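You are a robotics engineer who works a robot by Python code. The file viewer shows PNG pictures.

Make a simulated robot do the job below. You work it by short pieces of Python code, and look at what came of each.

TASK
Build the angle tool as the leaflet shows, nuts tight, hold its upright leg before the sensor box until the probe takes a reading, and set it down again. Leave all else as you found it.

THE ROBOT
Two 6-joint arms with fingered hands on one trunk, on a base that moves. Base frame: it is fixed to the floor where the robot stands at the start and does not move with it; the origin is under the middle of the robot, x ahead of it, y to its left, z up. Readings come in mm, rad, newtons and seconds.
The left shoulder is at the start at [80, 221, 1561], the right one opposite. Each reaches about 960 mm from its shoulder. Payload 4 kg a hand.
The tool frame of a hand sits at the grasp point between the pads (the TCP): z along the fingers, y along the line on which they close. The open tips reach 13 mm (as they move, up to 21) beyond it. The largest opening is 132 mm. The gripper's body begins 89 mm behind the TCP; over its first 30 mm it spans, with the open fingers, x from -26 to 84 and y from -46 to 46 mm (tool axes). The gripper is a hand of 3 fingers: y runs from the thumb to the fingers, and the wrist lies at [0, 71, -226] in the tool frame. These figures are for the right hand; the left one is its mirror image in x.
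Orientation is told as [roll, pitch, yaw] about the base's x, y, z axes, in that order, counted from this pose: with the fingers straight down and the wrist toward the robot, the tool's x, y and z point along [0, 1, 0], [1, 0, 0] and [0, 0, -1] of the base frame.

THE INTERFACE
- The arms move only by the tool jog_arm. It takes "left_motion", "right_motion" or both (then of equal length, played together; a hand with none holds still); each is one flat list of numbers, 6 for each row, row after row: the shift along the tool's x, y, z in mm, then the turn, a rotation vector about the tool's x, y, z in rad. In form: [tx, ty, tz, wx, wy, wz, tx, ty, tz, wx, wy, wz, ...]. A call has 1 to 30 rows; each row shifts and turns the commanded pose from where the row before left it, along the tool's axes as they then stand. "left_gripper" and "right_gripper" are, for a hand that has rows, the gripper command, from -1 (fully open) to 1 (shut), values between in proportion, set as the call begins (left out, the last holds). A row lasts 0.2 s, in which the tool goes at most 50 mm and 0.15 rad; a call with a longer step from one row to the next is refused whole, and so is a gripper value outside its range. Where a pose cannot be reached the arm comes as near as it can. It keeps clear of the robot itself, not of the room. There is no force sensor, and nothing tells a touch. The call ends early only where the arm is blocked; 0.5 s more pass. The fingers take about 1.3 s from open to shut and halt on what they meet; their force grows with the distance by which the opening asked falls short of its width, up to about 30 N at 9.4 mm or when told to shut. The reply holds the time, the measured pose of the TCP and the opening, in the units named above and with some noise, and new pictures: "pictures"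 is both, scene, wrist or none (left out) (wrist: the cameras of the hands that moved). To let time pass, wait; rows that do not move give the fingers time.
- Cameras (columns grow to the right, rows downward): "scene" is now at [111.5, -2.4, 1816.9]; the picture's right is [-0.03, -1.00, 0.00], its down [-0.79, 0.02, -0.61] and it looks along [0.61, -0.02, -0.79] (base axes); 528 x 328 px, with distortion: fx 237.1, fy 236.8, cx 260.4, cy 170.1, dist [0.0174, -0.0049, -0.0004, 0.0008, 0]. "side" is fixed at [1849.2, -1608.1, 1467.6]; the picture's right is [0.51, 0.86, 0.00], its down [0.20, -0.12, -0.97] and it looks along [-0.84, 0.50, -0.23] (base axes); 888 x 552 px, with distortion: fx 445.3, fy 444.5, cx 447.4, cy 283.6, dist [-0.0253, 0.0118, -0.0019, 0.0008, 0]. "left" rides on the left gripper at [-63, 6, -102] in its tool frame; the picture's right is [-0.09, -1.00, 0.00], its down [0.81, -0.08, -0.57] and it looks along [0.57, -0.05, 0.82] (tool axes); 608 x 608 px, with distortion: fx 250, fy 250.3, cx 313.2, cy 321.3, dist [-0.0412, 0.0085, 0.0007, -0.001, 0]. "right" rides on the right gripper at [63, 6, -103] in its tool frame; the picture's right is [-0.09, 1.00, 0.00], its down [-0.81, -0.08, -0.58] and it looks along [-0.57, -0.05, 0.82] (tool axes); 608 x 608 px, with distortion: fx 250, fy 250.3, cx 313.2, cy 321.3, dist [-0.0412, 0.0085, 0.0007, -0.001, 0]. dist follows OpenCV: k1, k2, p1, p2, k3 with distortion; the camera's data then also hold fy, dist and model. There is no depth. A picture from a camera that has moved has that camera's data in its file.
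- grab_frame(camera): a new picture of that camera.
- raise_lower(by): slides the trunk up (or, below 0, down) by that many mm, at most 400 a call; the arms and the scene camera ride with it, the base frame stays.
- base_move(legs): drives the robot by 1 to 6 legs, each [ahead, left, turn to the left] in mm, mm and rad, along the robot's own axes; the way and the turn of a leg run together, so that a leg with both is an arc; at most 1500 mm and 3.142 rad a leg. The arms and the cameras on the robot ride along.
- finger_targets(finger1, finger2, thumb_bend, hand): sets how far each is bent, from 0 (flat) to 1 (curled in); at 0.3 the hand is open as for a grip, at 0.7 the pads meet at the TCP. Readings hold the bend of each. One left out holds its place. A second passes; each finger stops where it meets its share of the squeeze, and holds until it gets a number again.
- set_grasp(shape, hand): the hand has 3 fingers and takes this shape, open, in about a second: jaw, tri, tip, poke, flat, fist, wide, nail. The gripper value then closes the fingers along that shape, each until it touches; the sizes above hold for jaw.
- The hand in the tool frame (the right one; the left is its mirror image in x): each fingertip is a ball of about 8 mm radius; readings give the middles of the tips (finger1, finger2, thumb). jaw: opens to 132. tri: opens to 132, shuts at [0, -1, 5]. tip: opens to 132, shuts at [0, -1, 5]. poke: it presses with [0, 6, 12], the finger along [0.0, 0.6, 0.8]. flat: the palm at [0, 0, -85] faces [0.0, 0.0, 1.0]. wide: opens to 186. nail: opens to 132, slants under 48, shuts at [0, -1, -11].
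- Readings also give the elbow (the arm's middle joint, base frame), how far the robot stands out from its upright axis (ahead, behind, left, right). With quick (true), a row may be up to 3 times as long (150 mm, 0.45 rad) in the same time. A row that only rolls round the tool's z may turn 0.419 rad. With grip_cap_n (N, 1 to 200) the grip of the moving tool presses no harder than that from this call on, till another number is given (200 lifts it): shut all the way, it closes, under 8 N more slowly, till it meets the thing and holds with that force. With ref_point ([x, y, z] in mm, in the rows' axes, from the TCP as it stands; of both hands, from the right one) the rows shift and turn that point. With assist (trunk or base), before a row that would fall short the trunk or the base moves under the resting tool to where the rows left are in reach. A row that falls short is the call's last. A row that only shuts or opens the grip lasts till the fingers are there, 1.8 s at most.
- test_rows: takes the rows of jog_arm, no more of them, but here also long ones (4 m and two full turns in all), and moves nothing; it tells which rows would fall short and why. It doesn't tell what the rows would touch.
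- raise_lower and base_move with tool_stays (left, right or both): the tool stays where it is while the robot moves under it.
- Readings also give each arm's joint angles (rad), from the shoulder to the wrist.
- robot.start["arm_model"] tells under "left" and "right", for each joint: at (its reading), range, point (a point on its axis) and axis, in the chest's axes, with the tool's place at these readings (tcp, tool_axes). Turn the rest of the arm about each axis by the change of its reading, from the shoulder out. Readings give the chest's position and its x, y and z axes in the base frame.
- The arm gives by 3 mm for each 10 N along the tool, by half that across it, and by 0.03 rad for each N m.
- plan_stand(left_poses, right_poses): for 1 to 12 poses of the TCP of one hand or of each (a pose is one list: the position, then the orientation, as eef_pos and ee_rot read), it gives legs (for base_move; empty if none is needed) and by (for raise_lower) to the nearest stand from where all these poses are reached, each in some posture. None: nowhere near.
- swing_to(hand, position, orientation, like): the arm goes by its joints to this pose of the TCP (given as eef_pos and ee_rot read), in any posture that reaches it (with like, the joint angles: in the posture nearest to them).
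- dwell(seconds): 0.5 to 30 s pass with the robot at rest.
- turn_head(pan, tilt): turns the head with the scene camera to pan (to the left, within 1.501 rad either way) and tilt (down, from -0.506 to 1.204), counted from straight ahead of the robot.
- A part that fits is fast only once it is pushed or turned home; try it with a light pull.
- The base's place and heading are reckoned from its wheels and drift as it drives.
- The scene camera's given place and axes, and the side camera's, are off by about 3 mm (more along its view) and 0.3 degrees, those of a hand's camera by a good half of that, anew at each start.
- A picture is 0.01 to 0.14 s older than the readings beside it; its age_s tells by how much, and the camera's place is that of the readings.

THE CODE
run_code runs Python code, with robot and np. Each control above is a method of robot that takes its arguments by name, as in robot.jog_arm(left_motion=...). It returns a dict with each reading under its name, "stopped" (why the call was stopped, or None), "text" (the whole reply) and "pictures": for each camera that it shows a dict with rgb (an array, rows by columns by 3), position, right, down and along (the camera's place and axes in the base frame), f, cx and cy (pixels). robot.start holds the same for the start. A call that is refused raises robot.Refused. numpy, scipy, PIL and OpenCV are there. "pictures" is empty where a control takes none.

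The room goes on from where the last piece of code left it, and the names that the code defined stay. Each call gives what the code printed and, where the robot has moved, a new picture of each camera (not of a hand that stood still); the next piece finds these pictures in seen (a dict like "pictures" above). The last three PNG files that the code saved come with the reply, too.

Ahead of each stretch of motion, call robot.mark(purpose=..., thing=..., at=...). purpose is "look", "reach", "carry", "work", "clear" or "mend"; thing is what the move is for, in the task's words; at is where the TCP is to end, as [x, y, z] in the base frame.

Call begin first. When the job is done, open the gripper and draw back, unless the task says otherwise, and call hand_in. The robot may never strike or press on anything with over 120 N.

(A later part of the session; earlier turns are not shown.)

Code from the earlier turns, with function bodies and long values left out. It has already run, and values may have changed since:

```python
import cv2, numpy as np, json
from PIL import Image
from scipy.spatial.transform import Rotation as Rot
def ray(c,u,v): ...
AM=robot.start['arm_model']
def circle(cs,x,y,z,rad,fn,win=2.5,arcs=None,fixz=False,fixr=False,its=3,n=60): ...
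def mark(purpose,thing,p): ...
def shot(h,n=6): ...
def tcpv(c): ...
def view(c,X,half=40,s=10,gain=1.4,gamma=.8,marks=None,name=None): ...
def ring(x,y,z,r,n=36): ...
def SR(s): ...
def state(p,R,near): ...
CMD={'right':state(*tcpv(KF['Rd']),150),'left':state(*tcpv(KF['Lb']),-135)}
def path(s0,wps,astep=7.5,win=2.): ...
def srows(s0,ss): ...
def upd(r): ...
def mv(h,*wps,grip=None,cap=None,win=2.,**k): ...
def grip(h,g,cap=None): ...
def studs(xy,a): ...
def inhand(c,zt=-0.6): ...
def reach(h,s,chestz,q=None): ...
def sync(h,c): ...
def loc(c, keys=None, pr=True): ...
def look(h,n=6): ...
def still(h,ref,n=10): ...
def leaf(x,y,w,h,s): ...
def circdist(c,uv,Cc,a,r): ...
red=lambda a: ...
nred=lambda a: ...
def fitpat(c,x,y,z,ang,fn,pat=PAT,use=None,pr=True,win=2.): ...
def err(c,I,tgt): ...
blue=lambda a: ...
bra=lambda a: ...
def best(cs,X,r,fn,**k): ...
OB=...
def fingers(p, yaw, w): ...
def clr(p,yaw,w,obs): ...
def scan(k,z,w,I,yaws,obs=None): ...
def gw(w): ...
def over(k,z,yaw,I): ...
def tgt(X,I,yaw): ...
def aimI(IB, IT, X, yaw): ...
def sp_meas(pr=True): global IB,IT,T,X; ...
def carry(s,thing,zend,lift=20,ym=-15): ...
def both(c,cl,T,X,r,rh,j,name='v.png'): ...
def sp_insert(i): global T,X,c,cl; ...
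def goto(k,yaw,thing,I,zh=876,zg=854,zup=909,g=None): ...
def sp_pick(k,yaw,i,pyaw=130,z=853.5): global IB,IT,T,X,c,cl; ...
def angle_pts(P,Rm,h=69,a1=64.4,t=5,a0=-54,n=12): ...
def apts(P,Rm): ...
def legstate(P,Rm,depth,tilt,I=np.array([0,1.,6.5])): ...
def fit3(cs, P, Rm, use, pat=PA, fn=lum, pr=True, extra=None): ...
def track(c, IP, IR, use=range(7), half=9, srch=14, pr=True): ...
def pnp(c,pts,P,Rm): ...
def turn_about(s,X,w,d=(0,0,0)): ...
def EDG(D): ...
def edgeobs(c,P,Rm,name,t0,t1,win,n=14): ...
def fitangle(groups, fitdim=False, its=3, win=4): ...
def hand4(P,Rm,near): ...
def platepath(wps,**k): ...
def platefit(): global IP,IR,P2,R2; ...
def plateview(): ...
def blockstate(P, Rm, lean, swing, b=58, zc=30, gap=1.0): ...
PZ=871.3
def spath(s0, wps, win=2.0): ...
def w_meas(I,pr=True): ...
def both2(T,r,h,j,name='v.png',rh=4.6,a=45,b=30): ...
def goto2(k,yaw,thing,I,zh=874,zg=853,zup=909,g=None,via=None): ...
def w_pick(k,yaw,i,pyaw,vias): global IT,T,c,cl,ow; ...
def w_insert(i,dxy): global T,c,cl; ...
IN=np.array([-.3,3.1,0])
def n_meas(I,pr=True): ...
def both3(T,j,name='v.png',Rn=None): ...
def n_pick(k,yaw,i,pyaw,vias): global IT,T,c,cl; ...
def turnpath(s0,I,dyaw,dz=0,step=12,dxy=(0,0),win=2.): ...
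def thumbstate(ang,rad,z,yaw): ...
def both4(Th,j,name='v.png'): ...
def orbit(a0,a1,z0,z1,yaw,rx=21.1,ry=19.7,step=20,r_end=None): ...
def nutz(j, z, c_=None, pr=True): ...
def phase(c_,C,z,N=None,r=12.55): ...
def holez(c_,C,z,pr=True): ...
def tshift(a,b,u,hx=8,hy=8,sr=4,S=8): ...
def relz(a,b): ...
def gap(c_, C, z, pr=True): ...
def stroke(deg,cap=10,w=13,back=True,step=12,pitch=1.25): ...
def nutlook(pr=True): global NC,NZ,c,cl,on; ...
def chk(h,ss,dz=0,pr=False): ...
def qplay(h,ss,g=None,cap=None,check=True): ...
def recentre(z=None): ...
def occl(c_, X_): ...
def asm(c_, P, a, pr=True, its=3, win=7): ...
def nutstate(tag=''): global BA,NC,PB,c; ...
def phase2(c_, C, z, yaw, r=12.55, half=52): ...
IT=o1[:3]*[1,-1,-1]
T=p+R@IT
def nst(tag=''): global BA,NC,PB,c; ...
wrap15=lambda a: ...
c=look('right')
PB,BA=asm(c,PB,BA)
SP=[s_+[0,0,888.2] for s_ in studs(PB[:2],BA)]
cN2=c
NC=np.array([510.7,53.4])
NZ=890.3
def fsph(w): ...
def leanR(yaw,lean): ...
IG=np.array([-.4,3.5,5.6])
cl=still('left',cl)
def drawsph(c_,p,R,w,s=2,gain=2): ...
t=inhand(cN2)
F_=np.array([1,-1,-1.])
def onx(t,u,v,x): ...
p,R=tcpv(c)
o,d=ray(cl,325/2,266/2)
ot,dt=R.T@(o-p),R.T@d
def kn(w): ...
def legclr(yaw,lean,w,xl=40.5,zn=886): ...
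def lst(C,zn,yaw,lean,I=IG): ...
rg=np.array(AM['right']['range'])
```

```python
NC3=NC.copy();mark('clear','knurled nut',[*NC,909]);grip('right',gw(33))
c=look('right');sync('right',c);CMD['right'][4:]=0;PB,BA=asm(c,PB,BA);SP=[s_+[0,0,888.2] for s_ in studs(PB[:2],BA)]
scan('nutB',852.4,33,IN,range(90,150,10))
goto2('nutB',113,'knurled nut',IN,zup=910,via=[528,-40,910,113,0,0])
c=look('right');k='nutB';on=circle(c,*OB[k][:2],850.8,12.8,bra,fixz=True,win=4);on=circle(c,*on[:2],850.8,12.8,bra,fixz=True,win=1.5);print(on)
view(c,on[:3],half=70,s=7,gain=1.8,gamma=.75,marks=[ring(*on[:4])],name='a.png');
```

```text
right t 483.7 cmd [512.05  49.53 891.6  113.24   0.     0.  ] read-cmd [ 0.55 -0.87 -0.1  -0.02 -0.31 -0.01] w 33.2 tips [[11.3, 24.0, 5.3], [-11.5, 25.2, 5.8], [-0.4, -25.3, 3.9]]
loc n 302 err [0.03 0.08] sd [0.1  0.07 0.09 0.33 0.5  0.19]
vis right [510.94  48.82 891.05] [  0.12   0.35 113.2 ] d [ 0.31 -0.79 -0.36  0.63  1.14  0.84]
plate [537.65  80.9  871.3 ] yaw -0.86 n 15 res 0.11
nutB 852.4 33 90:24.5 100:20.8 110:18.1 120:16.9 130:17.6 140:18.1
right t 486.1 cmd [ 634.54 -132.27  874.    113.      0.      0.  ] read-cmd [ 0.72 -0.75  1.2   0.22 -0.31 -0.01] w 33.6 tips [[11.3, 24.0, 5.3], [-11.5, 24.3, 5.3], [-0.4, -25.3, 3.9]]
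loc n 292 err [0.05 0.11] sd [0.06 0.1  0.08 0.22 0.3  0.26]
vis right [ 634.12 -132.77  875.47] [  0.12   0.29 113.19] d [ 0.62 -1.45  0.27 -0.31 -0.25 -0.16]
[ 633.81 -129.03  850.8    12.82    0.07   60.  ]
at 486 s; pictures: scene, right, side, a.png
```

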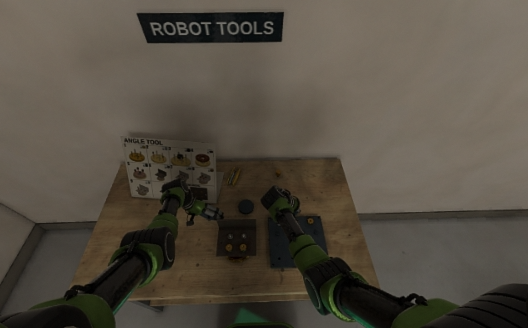

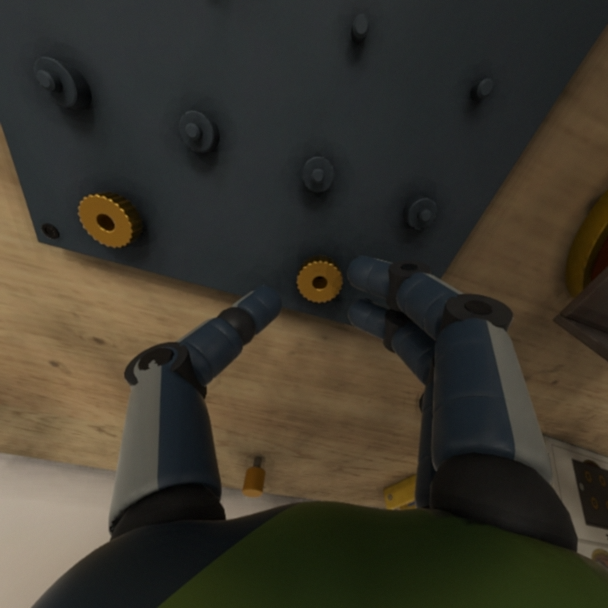

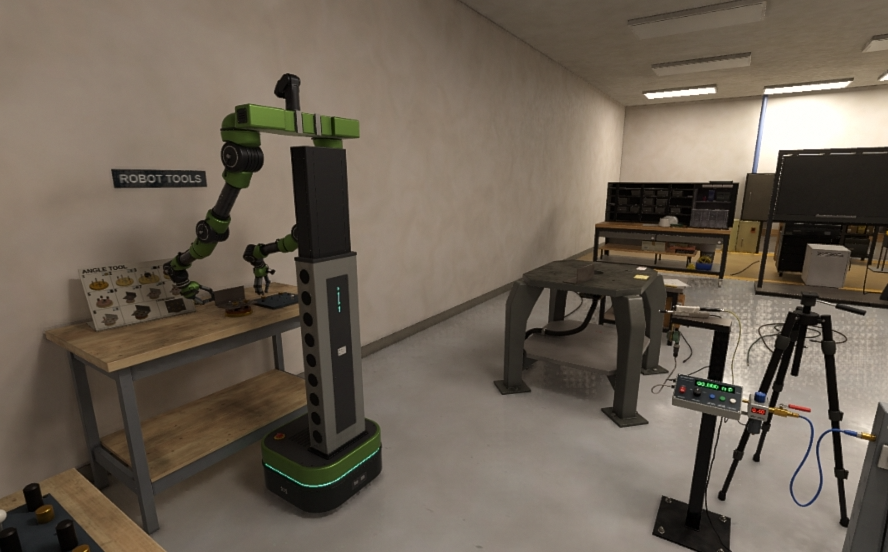

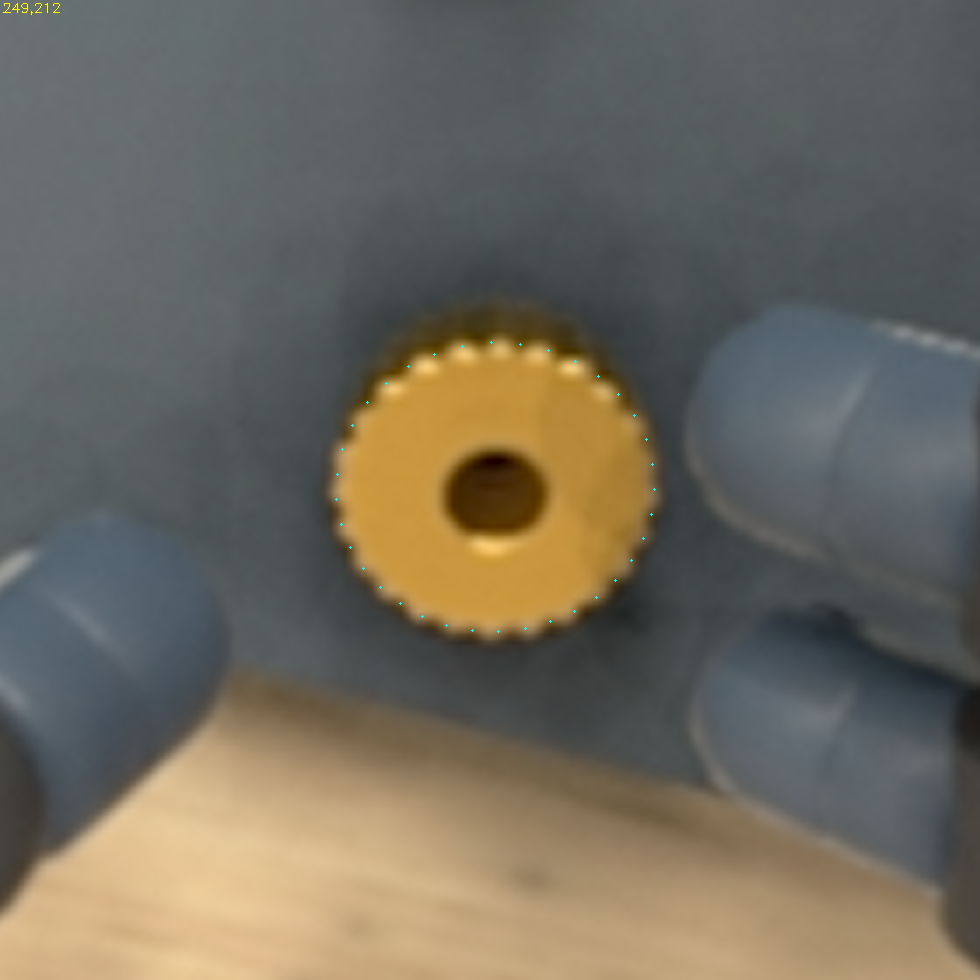

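```python
n_pick('nutB',113,1,112,[[575,-80,905,112],[552,-25,914,112],[558,35,913,112]])
PB,BA=asm(c,PB,BA);SP=[s_+[0,0,888.2] for s_ in studs(PB[:2],BA)];print(SP[1],T-SP[1])
for j in (2,3): print(j,SP[j],circle(c,*SP[j][:2],890.3,12.6,bra,fixz=True,win=2.5))
```

```text
right t 487.5 cmd [ 634.75 -132.    852.4   113.      0.      0.  ] read-cmd [ 2.14 -0.32 -0.9  -0.24  0.16  0.07] w 33.6 tips [[11.3, 24.0, 5.3], [-11.5, 24.3, 5.3], [-0.4, -25.3, 3.9]]
right t 488.9 cmd [ 634.75 -132.    852.4   113.      0.      0.  ] read-cmd [ 2.23 -0.36 -1.   -0.24  0.16  0.07] w 19.9 tips [[11.9, 18.0, 4.7], [-11.8, 17.1, 4.9], [-0.2, -17.6, 3.3]]
loc n 269 err [0.04 0.12] sd [0.06 0.11 0.08 0.23 0.29 0.32]
vis right [ 634.8  -132.1   851.08] [  0.06  -0.11 112.64] d [-0.4  -1.13 -0.04  1.21 -0.71 -0.18]
was [-0.27  3.21  0.29]
outer [-0.43 -3.64 -0.29 12.89  0.13 60.  ] hole [-0.46 -3.69 -0.29  4.2   0.06 60.  ]
right t 491.5 cmd [564.19  48.98 906.29 112.     0.     0.  ] read-cmd [2.46 1.21 0.91 0.19 0.14 0.12] w 19.6 tips [[11.9, 18.0, 4.7], [-11.7, 17.0, 4.6], [-0.2, -17.6, 3.3]]
loc n 263 err [0.06 0.09] sd [0.08 0.1  0.06 0.31 0.38 0.14]
vis right [563.83  50.14 907.19] [  0.07  -0.03 112.16] d [ 0.33 -0.84 -1.12  1.05 -0.27  0.9 ]
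outer [-0.44 -3.61 -0.29 12.87  0.13 60.  ] hole [-0.51 -3.68 -0.29  4.2   0.05 60.  ]
[-0.35  1.14 18.7 ]
plate [538.03  80.74 871.3 ] yaw -1.14 n 44 res 0.13
[563.47  52.23 888.2 ] [-0.59  1.41 18.7 ]
2 [512.59 109.25 888.2 ] [512.85 108.72 890.3   12.63   0.1   60.  ]
3 [511.48  53.26 888.2 ] [512.11  53.24 890.3   12.56   0.12  60.  ]
at 492 s; pictures: scene, right, side, v.png
```

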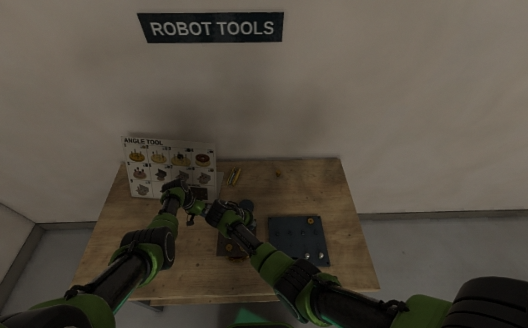

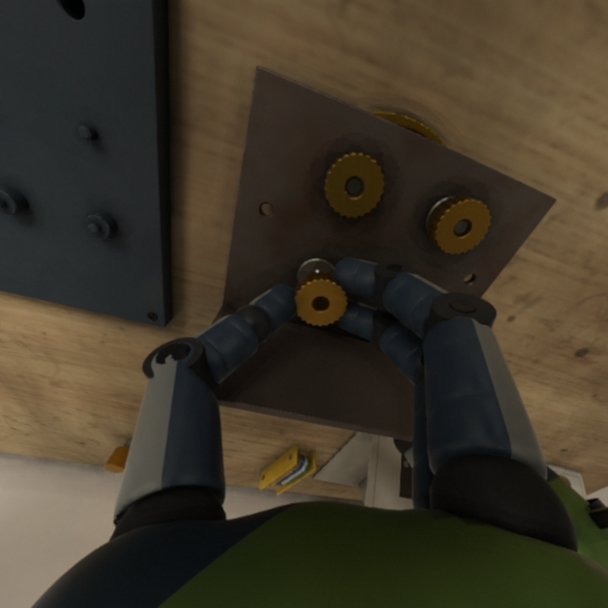

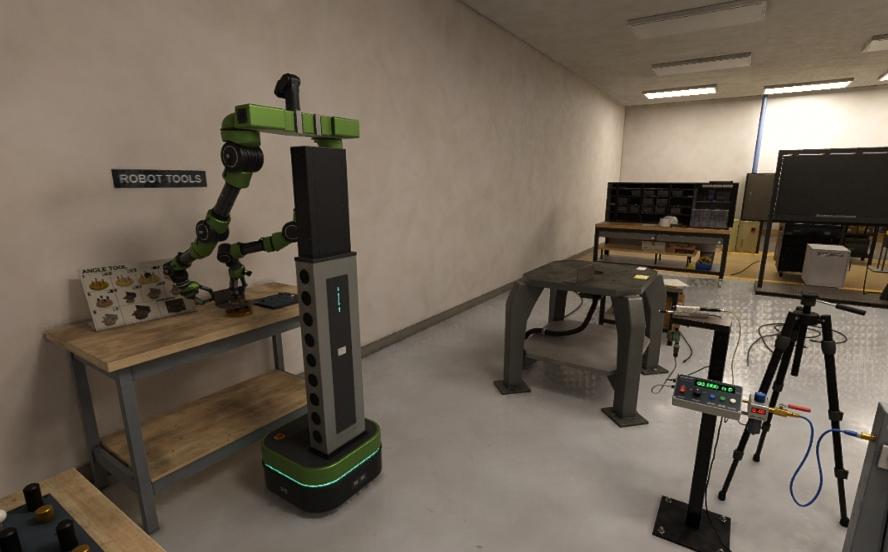

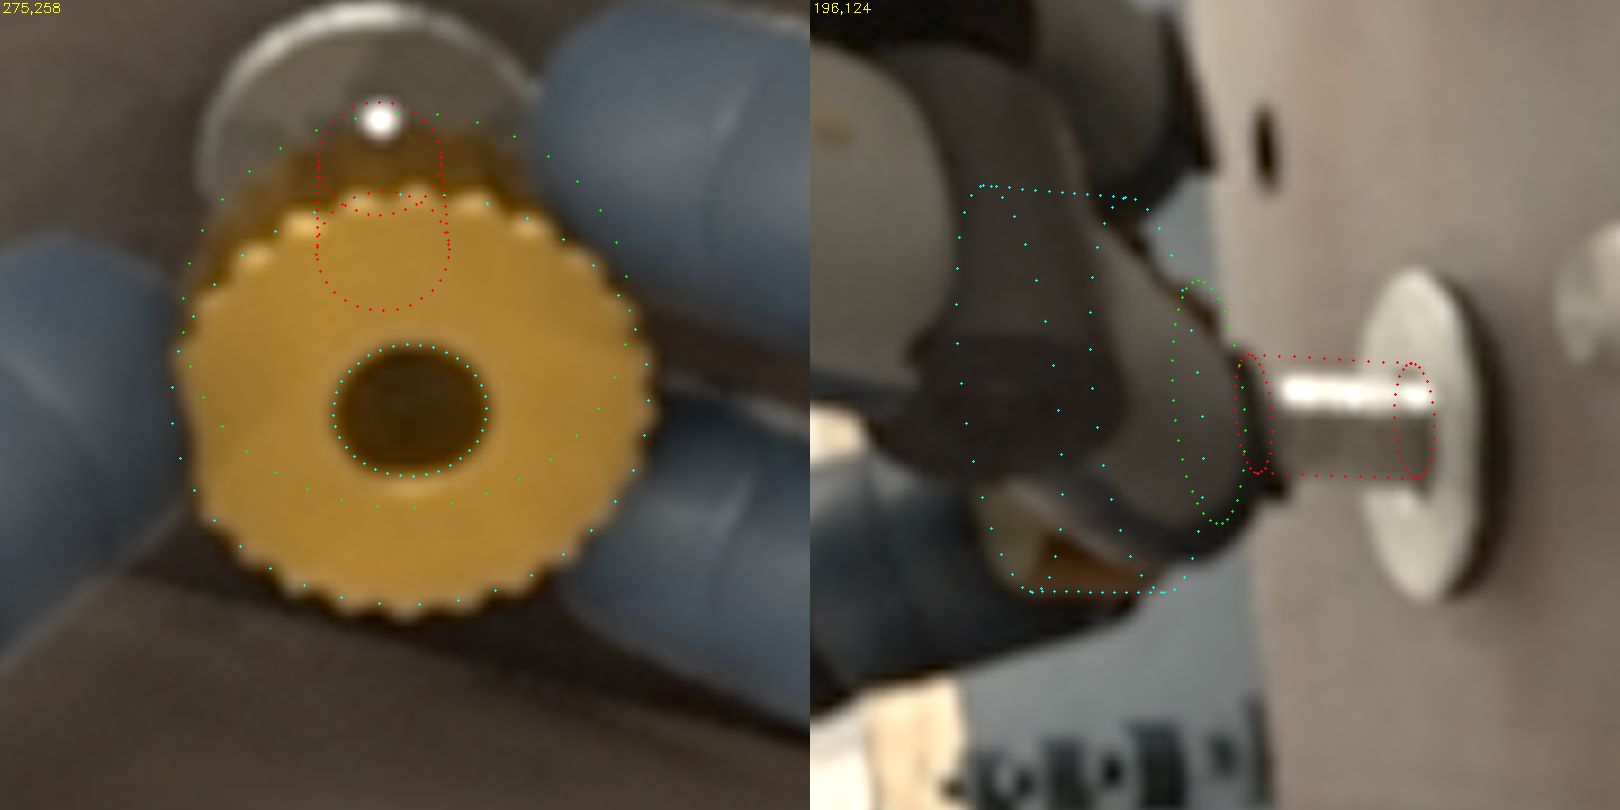

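```python
def n_insert(j,off=(0,0,0)):
    global c,cl,T,IT,NC,NZ
    S_=SP[j]+off;d=S_-T
    mv('right',dict(d=[d[0],d[1],S_[2]+16.2-T[2]],v=3),win=1.)
    c=look('right');p,R=tcpv(c);o1,o2=n_meas(IT);IT=o1[:3]*[1,-1,-1];T=p+R@IT;d=S_-T;print('off',-d)
    if np.linalg.norm(d[:2])>1.0:
        cl=still('left',cl);both3(T,j);raise Exception('not true')
    mv('right',dict(d=[d[0]*.7,d[1]*.7,894.2-T[2]],v=3.5),win=1.)
    c=look('right');cl=still('left',cl);p,R=tcpv(c);o1,o2=n_meas(IT);IT=o1[:3]*[1,-1,-1];T=p+R@IT;print('in',T-S_);both3(T,j);NC=S_[:2].copy();NZ=894.4
n_insert(1,[.4,-.25,0])
Image.fromarray(drawsph(cl,*tcpv(c),19.5)[:700,:1000]).save('a.png')
```

```text
right t 492.6 cmd [565.19  47.31 903.78 112.     0.     0.  ] read-cmd [1.08 0.47 1.32 0.19 0.14 0.12] w 19.6 tips [[11.9, 18.0, 4.7], [-11.7, 17.0, 4.6], [-0.2, -17.6, 3.3]]
loc n 242 err [0.05 0.09] sd [0.09 0.11 0.07 0.36 0.42 0.15]
vis right [564.78  48.5  904.12] [  0.04  -0.06 112.18] d [ 1.41 -1.64  0.87  2.36 -0.76 -0.13]
outer [-0.43 -3.62 -0.29 12.87  0.13 60.  ] hole [-0.5  -3.68 -0.29  4.2   0.05 60.  ]
off [-0.06  0.03 15.64]
right t 493.8 cmd [565.23  47.29 894.15 112.     0.     0.  ] read-cmd [ 0.71  1.58 -0.15  0.19  0.08  0.1 ] w 19.6 tips [[11.9, 18.0, 4.7], [-11.0, 17.7, 4.7], [-0.2, -15.9, 3.4]]
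loc n 218 err [0.06 0.07] sd [0.08 0.12 0.07 0.37 0.43 0.16]
vis right [565.11  48.62 895.63] [ -0.    -0.11 112.21] d [-0.15 -0.09 -0.07  1.52 -0.67 -0.07]
outer [-0.48 -3.8  -0.29 12.91  0.12 60.  ] hole [-0.55 -3.84 -0.29  4.2   0.03 60.  ]
in [0.24 0.33 7.14]
at 494 s; pictures: scene, right, side, v.png, a.png
```

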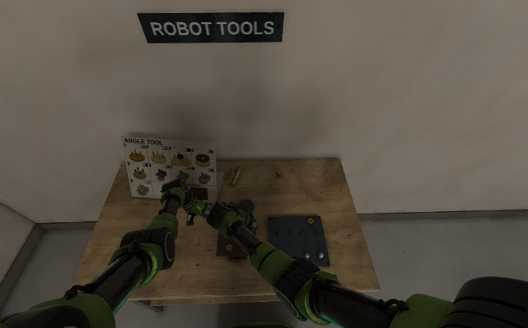

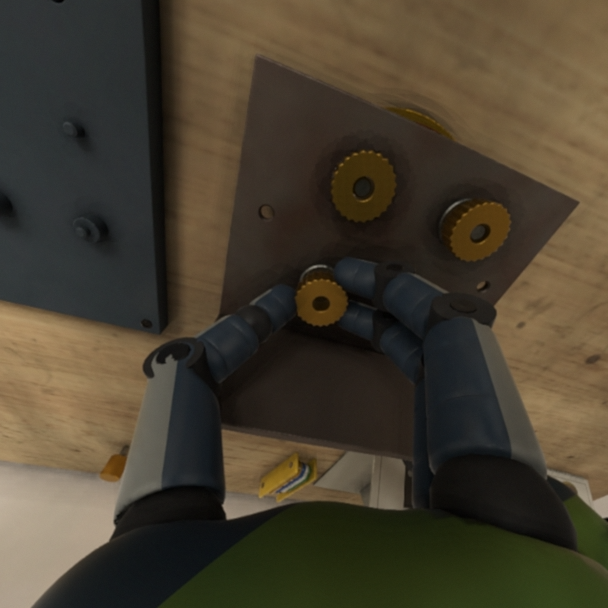

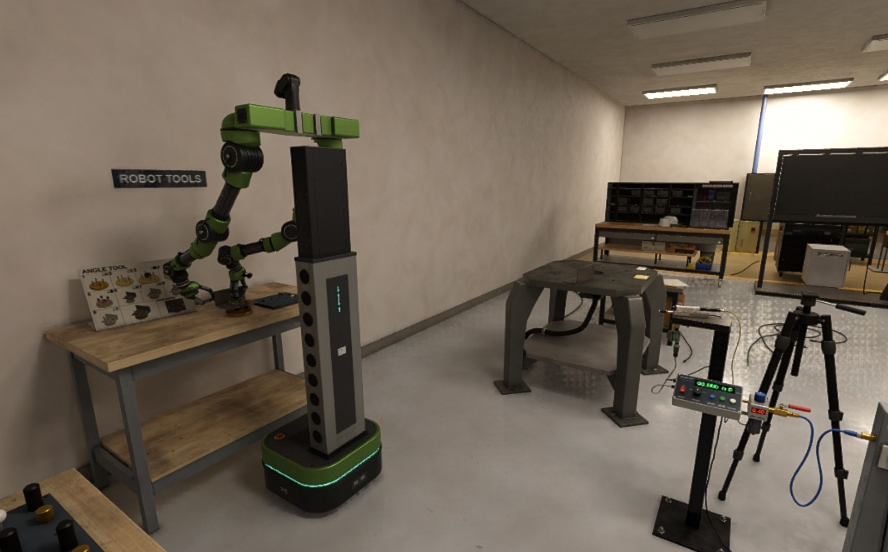

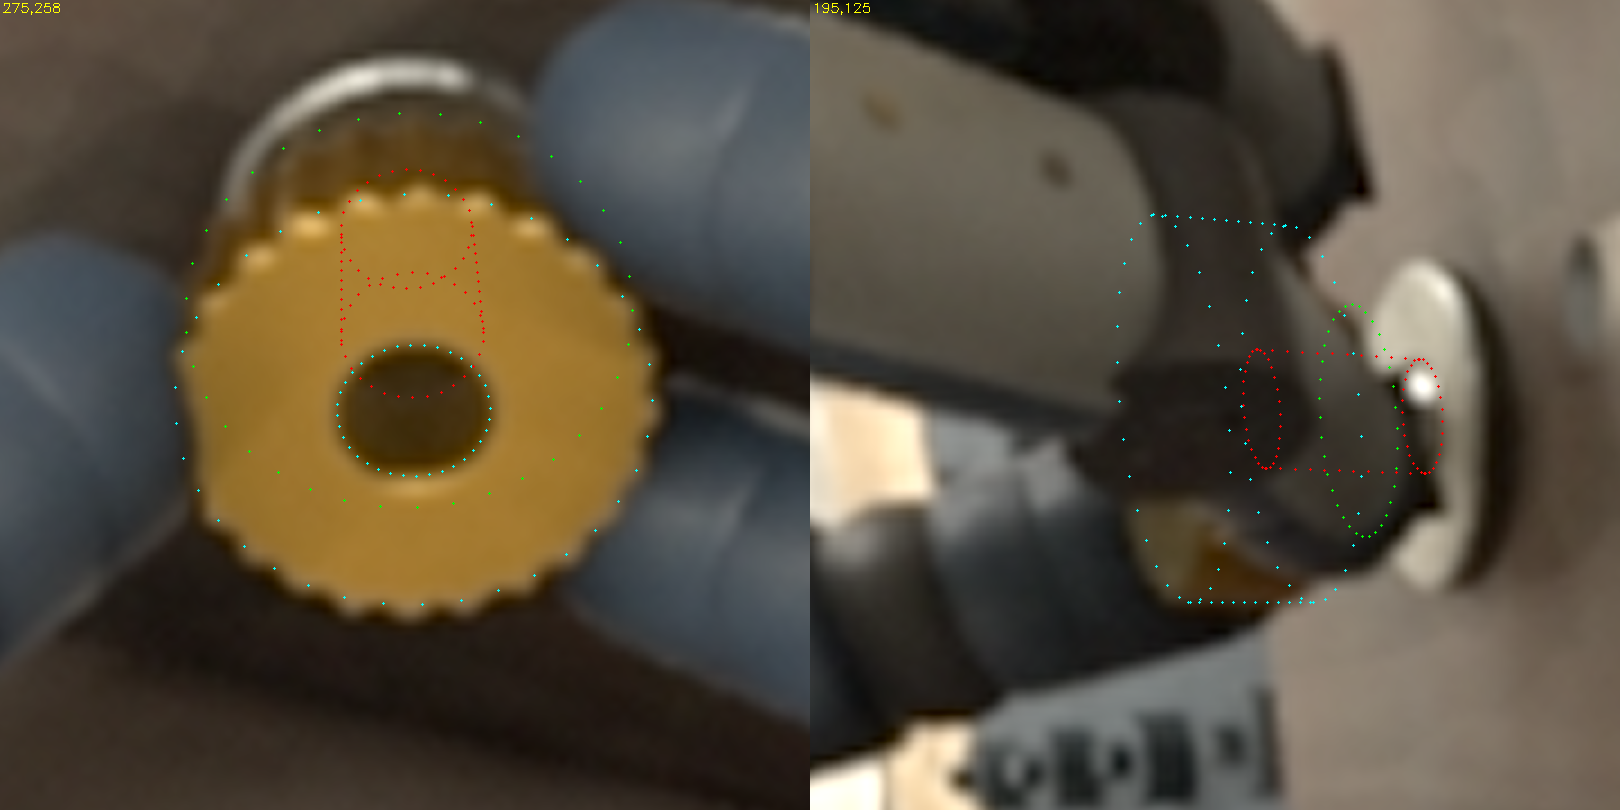

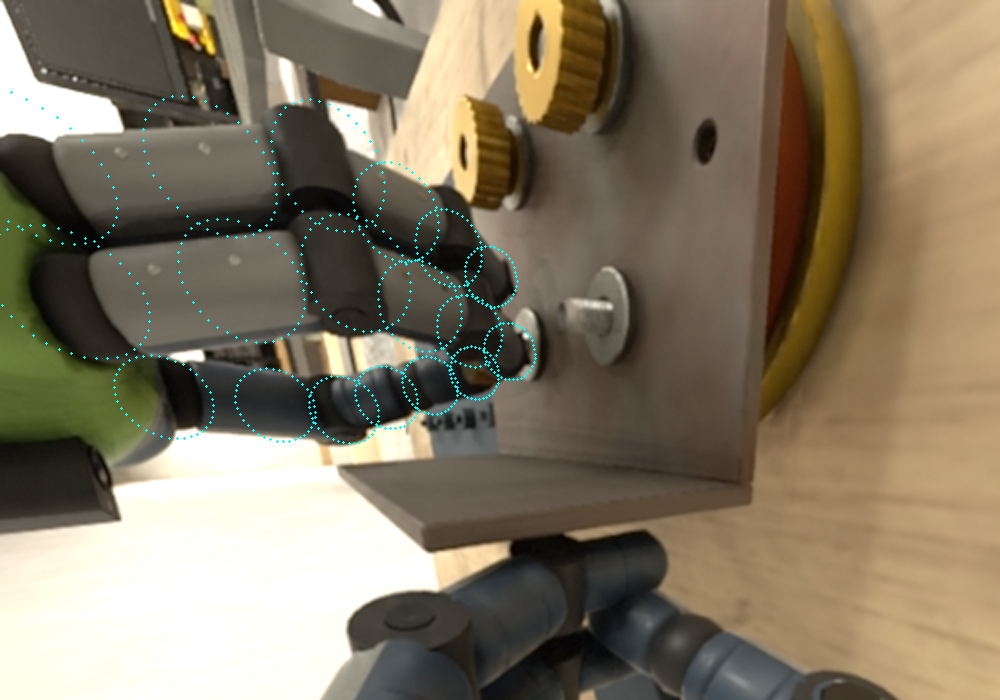

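```python
IG=np.array([-.4,3.5,6.3]);LEAN=17;YH,YL=129,56;TOT=0
def arc(s0,y1,l1,zn1,step,l0=None,win=1.):
    # swing about the nut from state s0; what s0 is off fades out on the way
    R=SR(s0);y0=np.degrees(np.arctan2(R[1,1],R[0,1]));l0=l1 if l0 is None else l0
    X0=s0[:3]+R@IG;X1=np.r_[NC,zn1];w0=Rot.from_matrix(R@leanR(y0,l0).T).as_rotvec();out=[]
    for q in path(np.zeros(6),[dict(yaw=abs(y1-y0),a=step)],win=win):
        f=q[3]/abs(y1-y0);y=y0+f*(y1-y0);Rr=Rot.from_rotvec(w0*(1-f)).as_matrix()@leanR(y,l0+f*(l1-l0));out.append(state(X0+f*(X1-X0)-Rr@IG,Rr,y))
    return out
mark('work','knurled nut',[*NC,893])
qplay('right',turnpath(CMD['right'],np.array([-.45,3.7,0]),-38,-1.3,10,win=1.));TOT=38
c=look('right');cl=still('left',cl);p,R=tcpv(c);o1,o2=n_meas(IT);T=p+R@(o1[:3]*[1,-1,-1]);print(T)
Image.fromarray(drawsph(cl,*tcpv(c),19.5)[:700,:1000]).save('a.png')
NZ=894.8;CMD['right'][:3]+=(tcpv(c)[0]-CMD['right'][:3])*[.5,.5,1]
qplay('right',[CMD['right'].copy()]+arc(CMD['right'],YH-4,LEAN,NZ-4.35,12,l0=0,win=2.),g=gw(29))
c=look('right');cl=still('left',cl);on=circle(c,*NC,NZ,12.6,bra,fixz=True,win=3);p,R=tcpv(c);print(on,R.T@(on[:3]-[0,0,4.35]-p))
Image.fromarray(drawsph(cl,*tcpv(c),29)[:700,:1000]).save('b.png');view(c,on[:3],half=60,s=8,gain=1.8,gamma=.75,marks=[ring(*on[:4])],name='c.png');
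```

```text
right t 495.3 cmd [562.81  47.46 892.85  74.     0.     0.  ] read-cmd [ 0.5   1.59 -0.25  0.08  0.25 -0.37] w 19.5 tips [[11.9, 18.0, 4.7], [-11.0, 17.7, 4.7], [-0.2, -15.9, 3.4]]
loc n 56 err [0.04 0.12] sd [0.29 0.36 0.22 1.58 1.4  0.58]
vis right [562.6   48.71 894.01] [-0.2  -0.26 74.04] d [-0.67 -0.47 -0.59 -0.35 -0.09  0.13]
outer [-0.57 -4.18 -0.29 12.74  0.11 60.  ] hole [-0.69 -4.15 -0.29  4.16  0.06 60.  ]
[564.31  52.57 893.74]
right t 498.1 cmd [564.06  47.84 896.36 126.21   9.95 -13.86] read-cmd [ 0.94 -0.51 -0.96  0.15 -0.05 -0.06] w 29.7 tips [[11.5, 22.9, 5.7], [-12.1, 22.8, 5.3], [-0.3, -23.9, 4.0]]
loc n 201 err [0.07 0.2 ] sd [0.1  0.14 0.12 0.49 0.58 0.26]
vis right [563.81  47.62 896.12] [-17.02   0.14 125.03] d [-0.14 -0.87  0.07  0.91 -0.4  -1.31]
[563.15  52.25 894.8   12.67   0.1   60.  ] [-0.36  4.19  6.03]
at 498 s; pictures: scene, right, side, a.png, b.png, c.png
```

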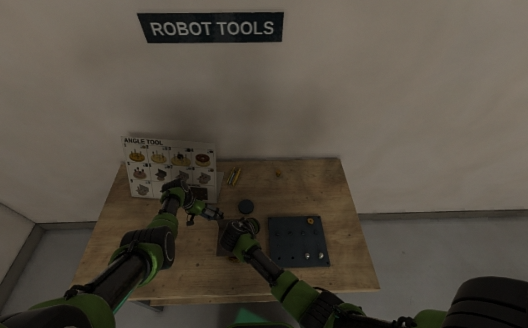

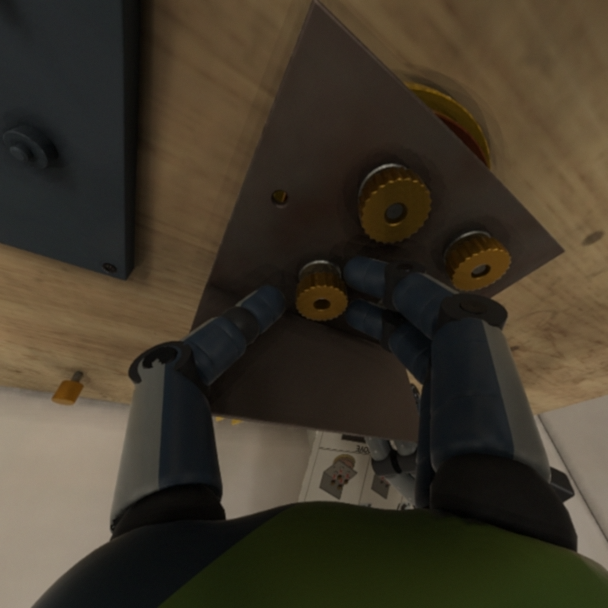

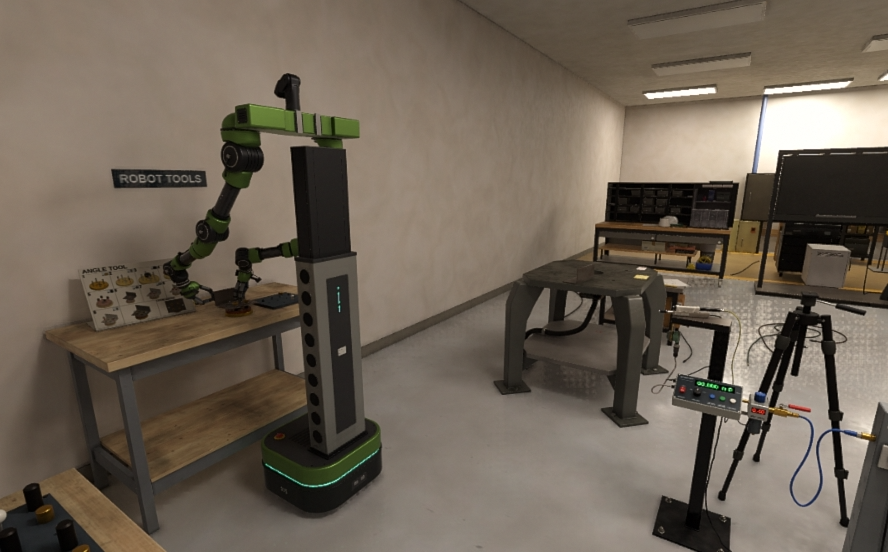

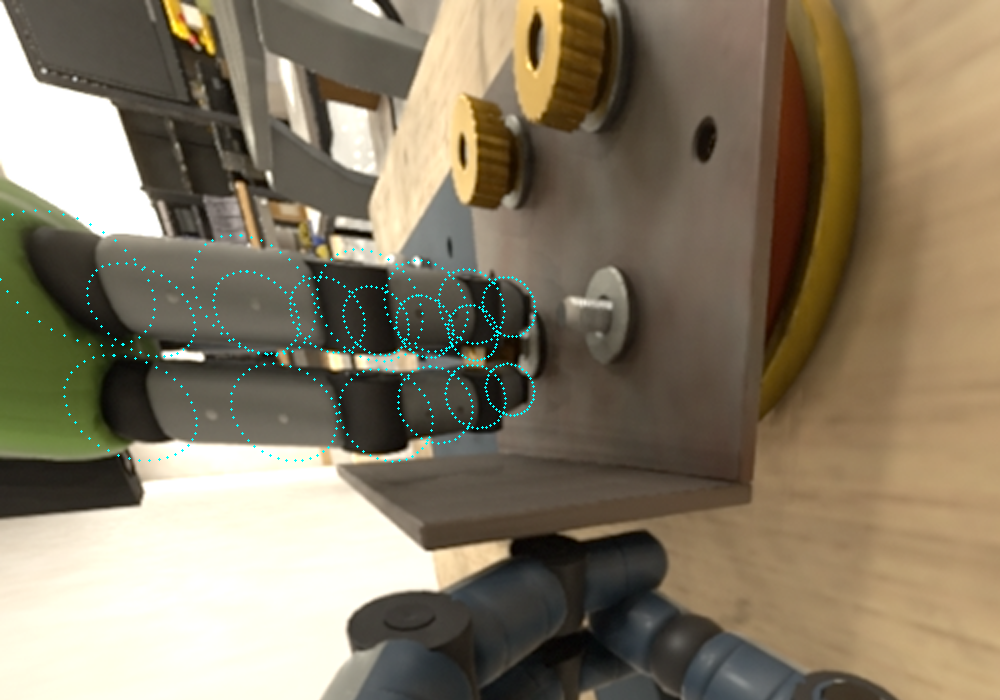

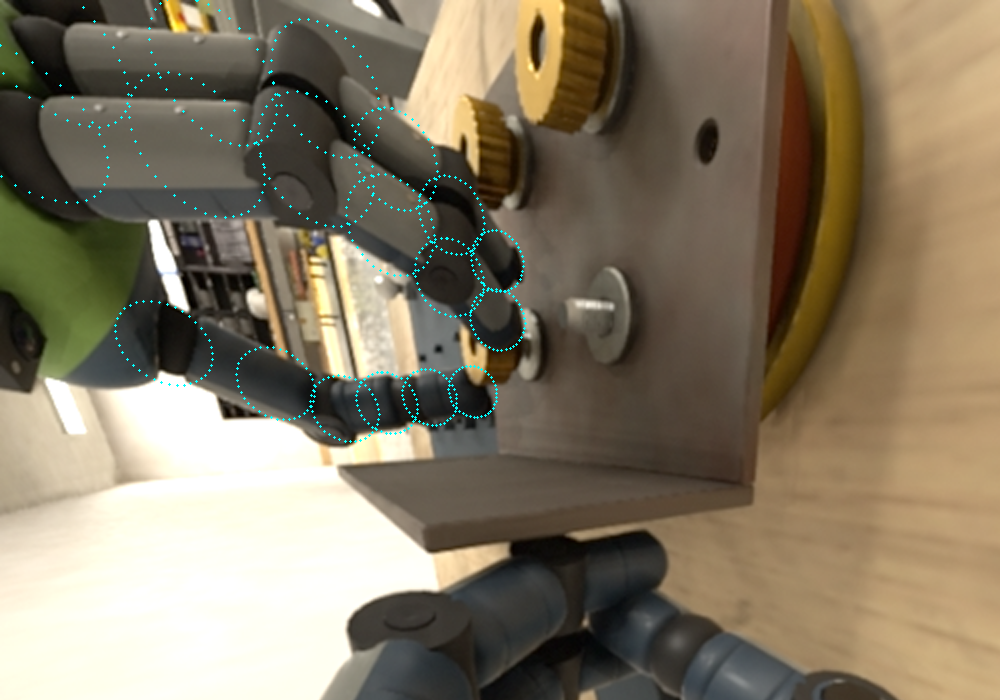

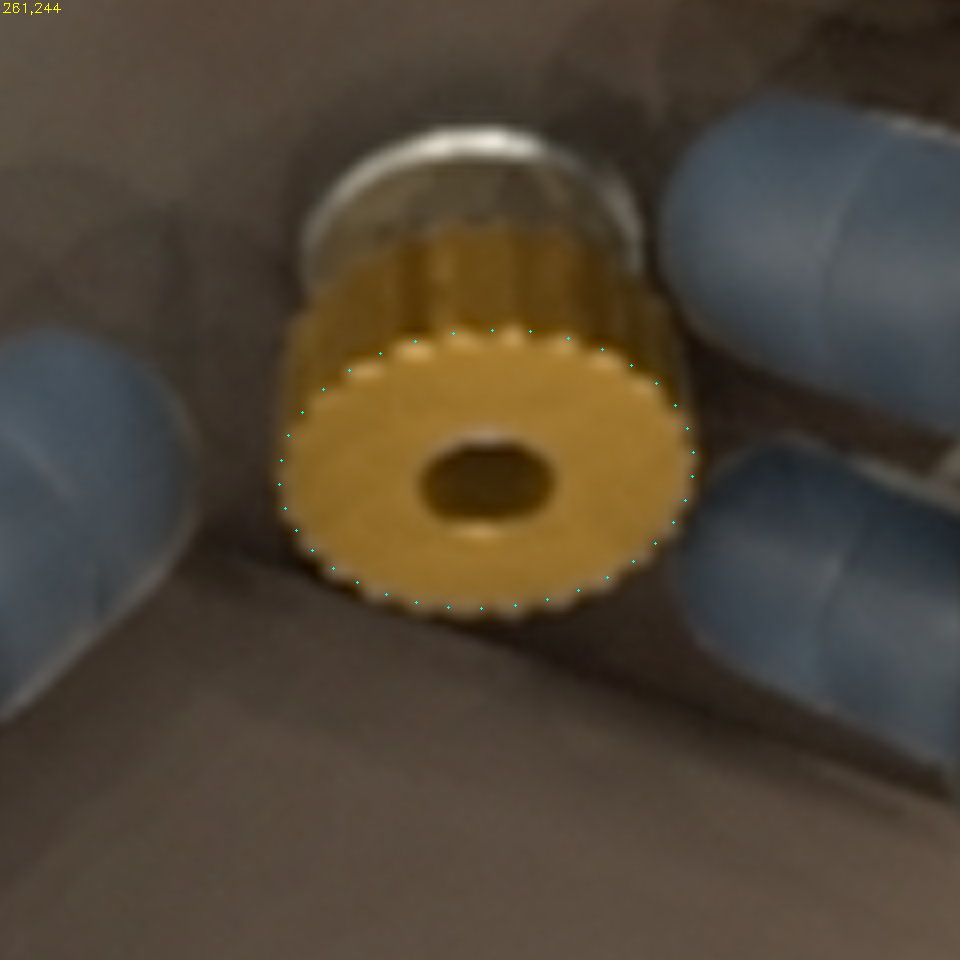

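```python
def hyaw(s): R=SR(s);return np.degrees(np.arctan2(R[1,1],R[0,1]))
def inlook(pr=True,refs=(2,3)):
    # the nut's place and height against the two seated nuts in the same picture
    global c,NC,NZ,PB,BA
    c=loc(shot('right',5),pr=False);SPp=[s_[:2] for s_ in studs(PB[:2],BA)]
    a=[circle(c,*SPp[j],890.2,12.6,bra,fixz=True,win=2.5) for j in refs];a=[circle(c,*q[:2],890.2,12.6,bra,fixz=True,win=1.2) for q in a]
    d=a[0][:2]-a[1][:2];BA=np.degrees(np.arctan2(-d[0],d[1]));u=np.array([np.cos(np.radians(BA)),np.sin(np.radians(BA))]);PB=np.r_[(a[0][:2]+a[1][:2])/2+26*u,PZ]
    S_=studs(PB[:2],BA)[J][:2];on=circle(c,*S_,NZ,12.6,bra,fixz=True,win=2.5);on=circle(c,*on[:2],NZ,12.6,bra,fixz=True,win=1.2)
    v=on[:3]-c['position'];t=((S_-on[:2])@v[:2])/(v[:2]@v[:2]);X_=on[:3]+t*v;NC=X_[:2].copy();p,R=tcpv(c)
    if pr: print('TOT %d  top %.2f (count %.2f)'%(TOT,X_[2],NZ),'nut',NC,'plate',PB[:2],'%.2f'%BA,'span %.1f'%np.linalg.norm(d),'I',R.T@(np.r_[NC,NZ-4.35]-p),'r',[round(q[3],2) for q in a+[on]])
    return X_[2]
J=1;NZ=894.2;inlook();sync('right',c)
y0=hyaw(CMD['right']);qplay('right',[CMD['right'].copy()]+arc(CMD['right'],56,LEAN,NZ-4.35-.25,12),g=gw(13),cap=10);TOT+=y0-56;NZ-=(y0-56)*1.22/360
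c=look('right');cl=still('left',cl);Image.fromarray(drawsph(cl,*tcpv(c),19.5)[:700,:1000]).save('a.png');view(c,np.r_[NC,NZ],half=60,s=8,gain=1.8,gamma=.75,marks=[ring(*NC,NZ,12.6)],name='c.png');
```

```text
TOT 38  top 894.54 (count 894.20) nut [563.39  52.39] plate [538.07  80.28] -0.76 span 55.3 I [-0.46  4.18  6.69] r [np.float64(12.61), np.float64(12.59), np.float64(12.75)]
right t 500.9 cmd [559.59  50.73 895.51  54.8   -9.7  -14.03] read-cmd [ 2.06  0.92 -0.11 -0.09  0.08 -0.36] w 20.5 tips [[12.0, 14.6, 4.7], [-11.4, 17.7, 4.6], [-0.5, -17.3, 3.4]]
loc n 23 err [0.06 0.2 ] sd [0.41 0.51 0.69 2.19 2.29 2.03]
vis right [559.9   52.38 894.63] [-17.01  -0.18  56.04] d [-0.87  1.03 -0.17  1.2   1.2  -1.4 ]
at 501 s; pictures: scene, right, side, a.png, c.png
```

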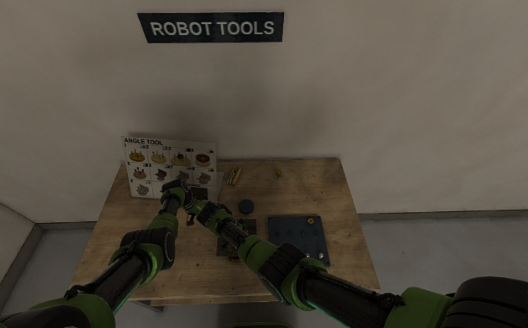

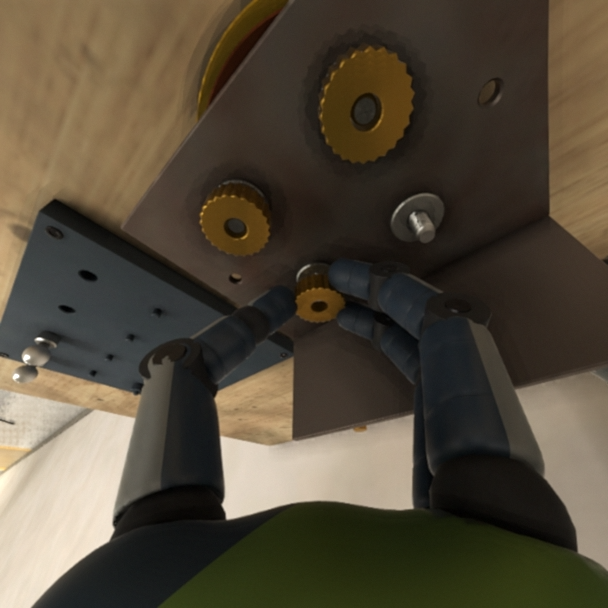

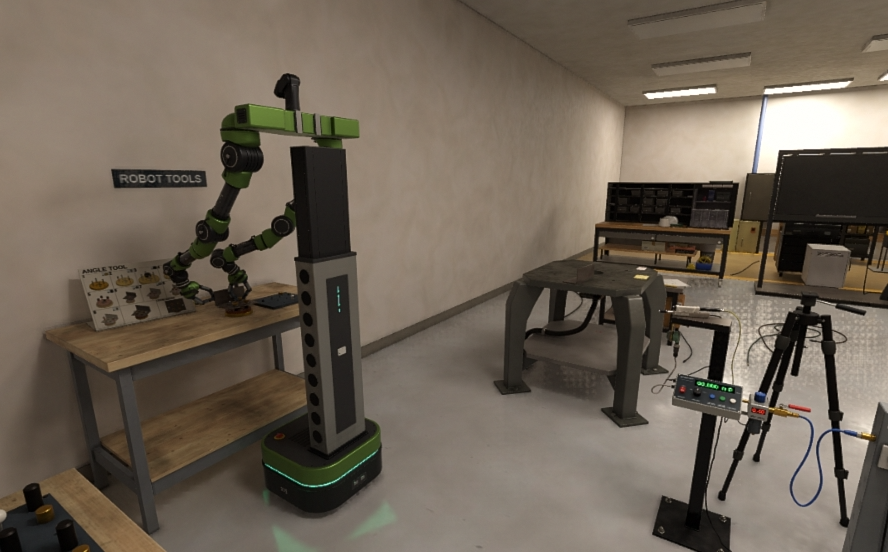

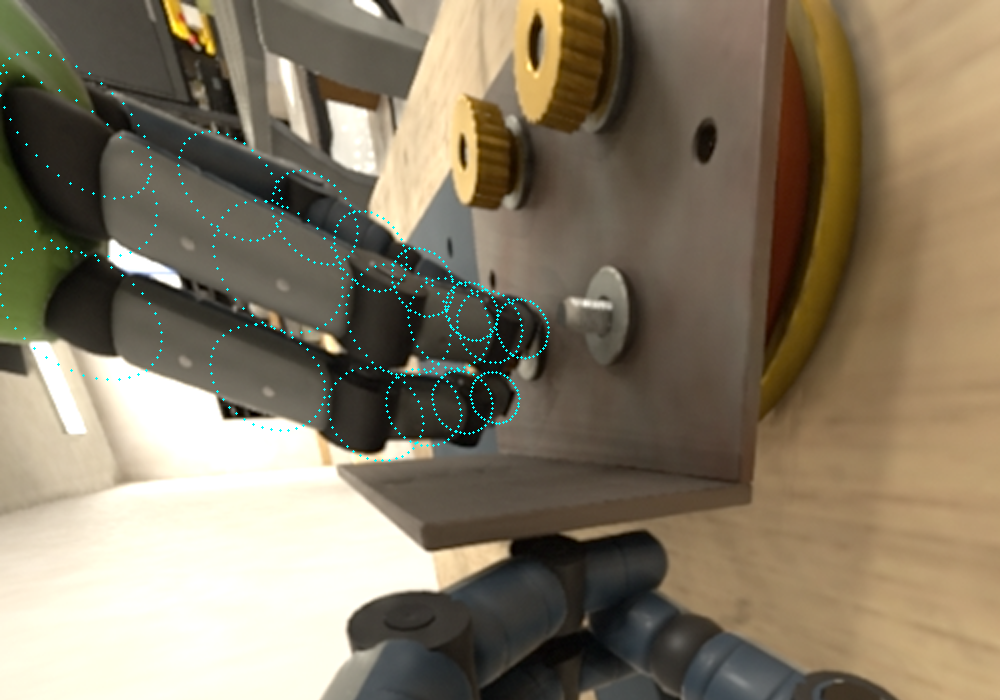

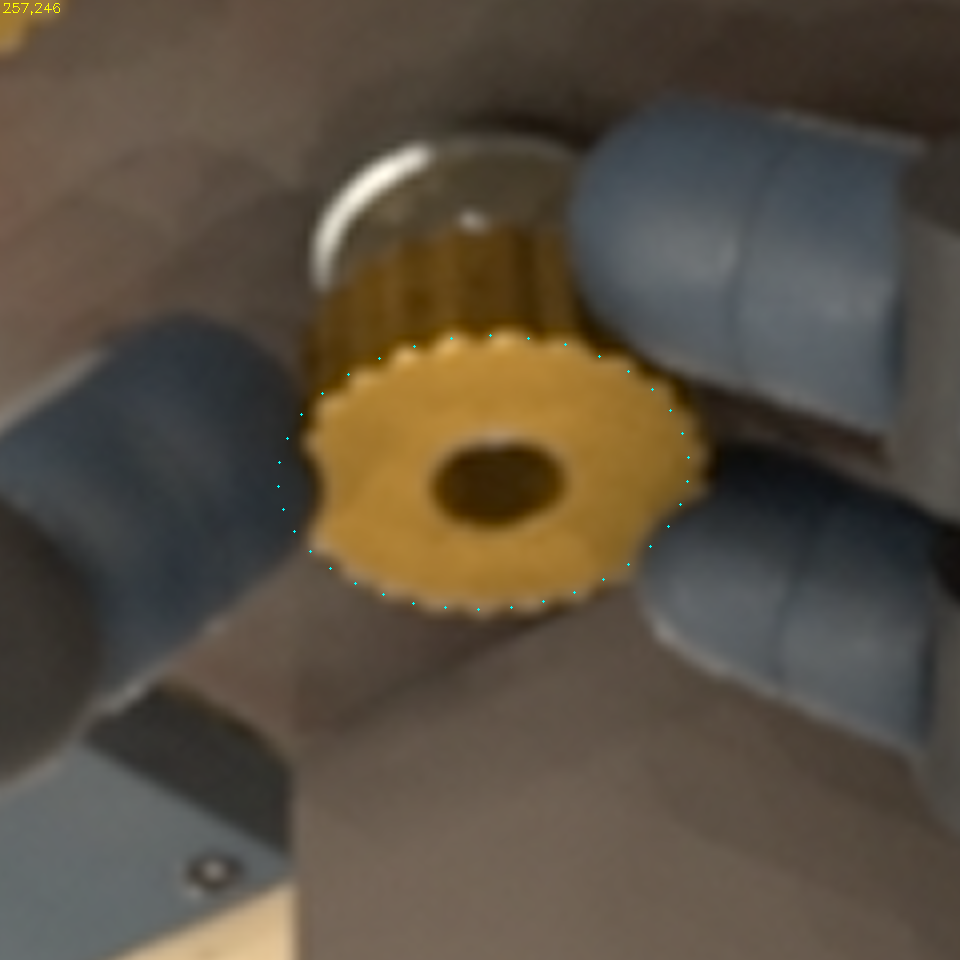

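```python
YH,YL=132,51
def q2(ss,g,cap=None):
    if chk('right',ss)>4: raise Exception('reach')
    kw={} if cap is None else {'grip_cap_n':cap}
    if g is not None: kw['right_gripper']=float(g)
    r=upd(robot.jog_arm(right_motion=srows(CMD['right'],ss),quick=True,**kw));CMD['right']=ss[-1].copy()
    if r['stopped']: raise Exception('stopped')
    return r
def back(pr=True):
    q2([CMD['right'].copy()]+arc(CMD['right'],YH,LEAN,NZ-4.35,20.5),gw(29));z=inlook(pr);sync('right',c);return z
def fore(y1=None,cap=10,w=13,step=16.5):
    global TOT,NZ
    y0=hyaw(CMD['right']);y1=YL if y1 is None else y1;dz=(y0-y1)*1.22/360
    r=q2([CMD['right'].copy()]+arc(CMD['right'],y1,LEAN,NZ-4.35-dz,step),gw(w),cap);TOT+=y0-y1;NZ-=dz
    print('  t',r['time'],'w',r['right_grip_width'],[t_[1] for t_ in r['right_fingertips']])
NZ=894.3
for n_ in range(4): back();fore()
c=look('right');cl=still('left',cl);Image.fromarray(drawsph(cl,*tcpv(c),19.5)[:700,:1000]).save('a.png')
```

```text
TOT 107  top 894.22 (count 894.30) nut [563.58  52.43] plate [538.06  80.28] -0.41 span 55.3 I [0.33 3.66 5.56] r [np.float64(12.4), np.float64(12.61), np.float64(12.68)]
  t 506.0 w 20.5 [17.4, 19.2, -16.2]
TOT 187  top 894.10 (count 894.03) nut [563.43  52.22] plate [538.05  80.11] -0.59 span 55.4 I [-1.2   3.02  6.71] r [np.float64(12.46), np.float64(12.59), np.float64(12.68)]
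  t 511.1 w 17.6 [15.9, 18.6, -16.0]
TOT 269  top 893.78 (count 893.75) nut [563.47  52.31] plate [538.06  80.17] -0.54 span 55.4 I [-0.38  4.34  6.38] r [np.float64(12.45), np.float64(12.63), np.float64(12.67)]
  t 516.5 w 19.6 [16.0, 19.4, -16.8]
TOT 349  top 893.57 (count 893.48) nut [563.4   52.21] plate [538.03  80.1 ] -0.64 span 55.3 I [-0.19  1.99  5.92] r [np.float64(12.52), np.float64(12.57), np.float64(12.68)]
  t 521.8 w 20.3 [16.3, 18.2, -16.3]
loc n 34 err [0.05 0.22] sd [0.41 0.47 0.63 2.14 2.28 1.78]
vis right [559.61  52.64 894.87] [-16.82   0.05  50.69] d [ 0.34  0.15  0.04  0.29 -0.22  1.07]
at 522 s; pictures: scene, right, side, a.png
```

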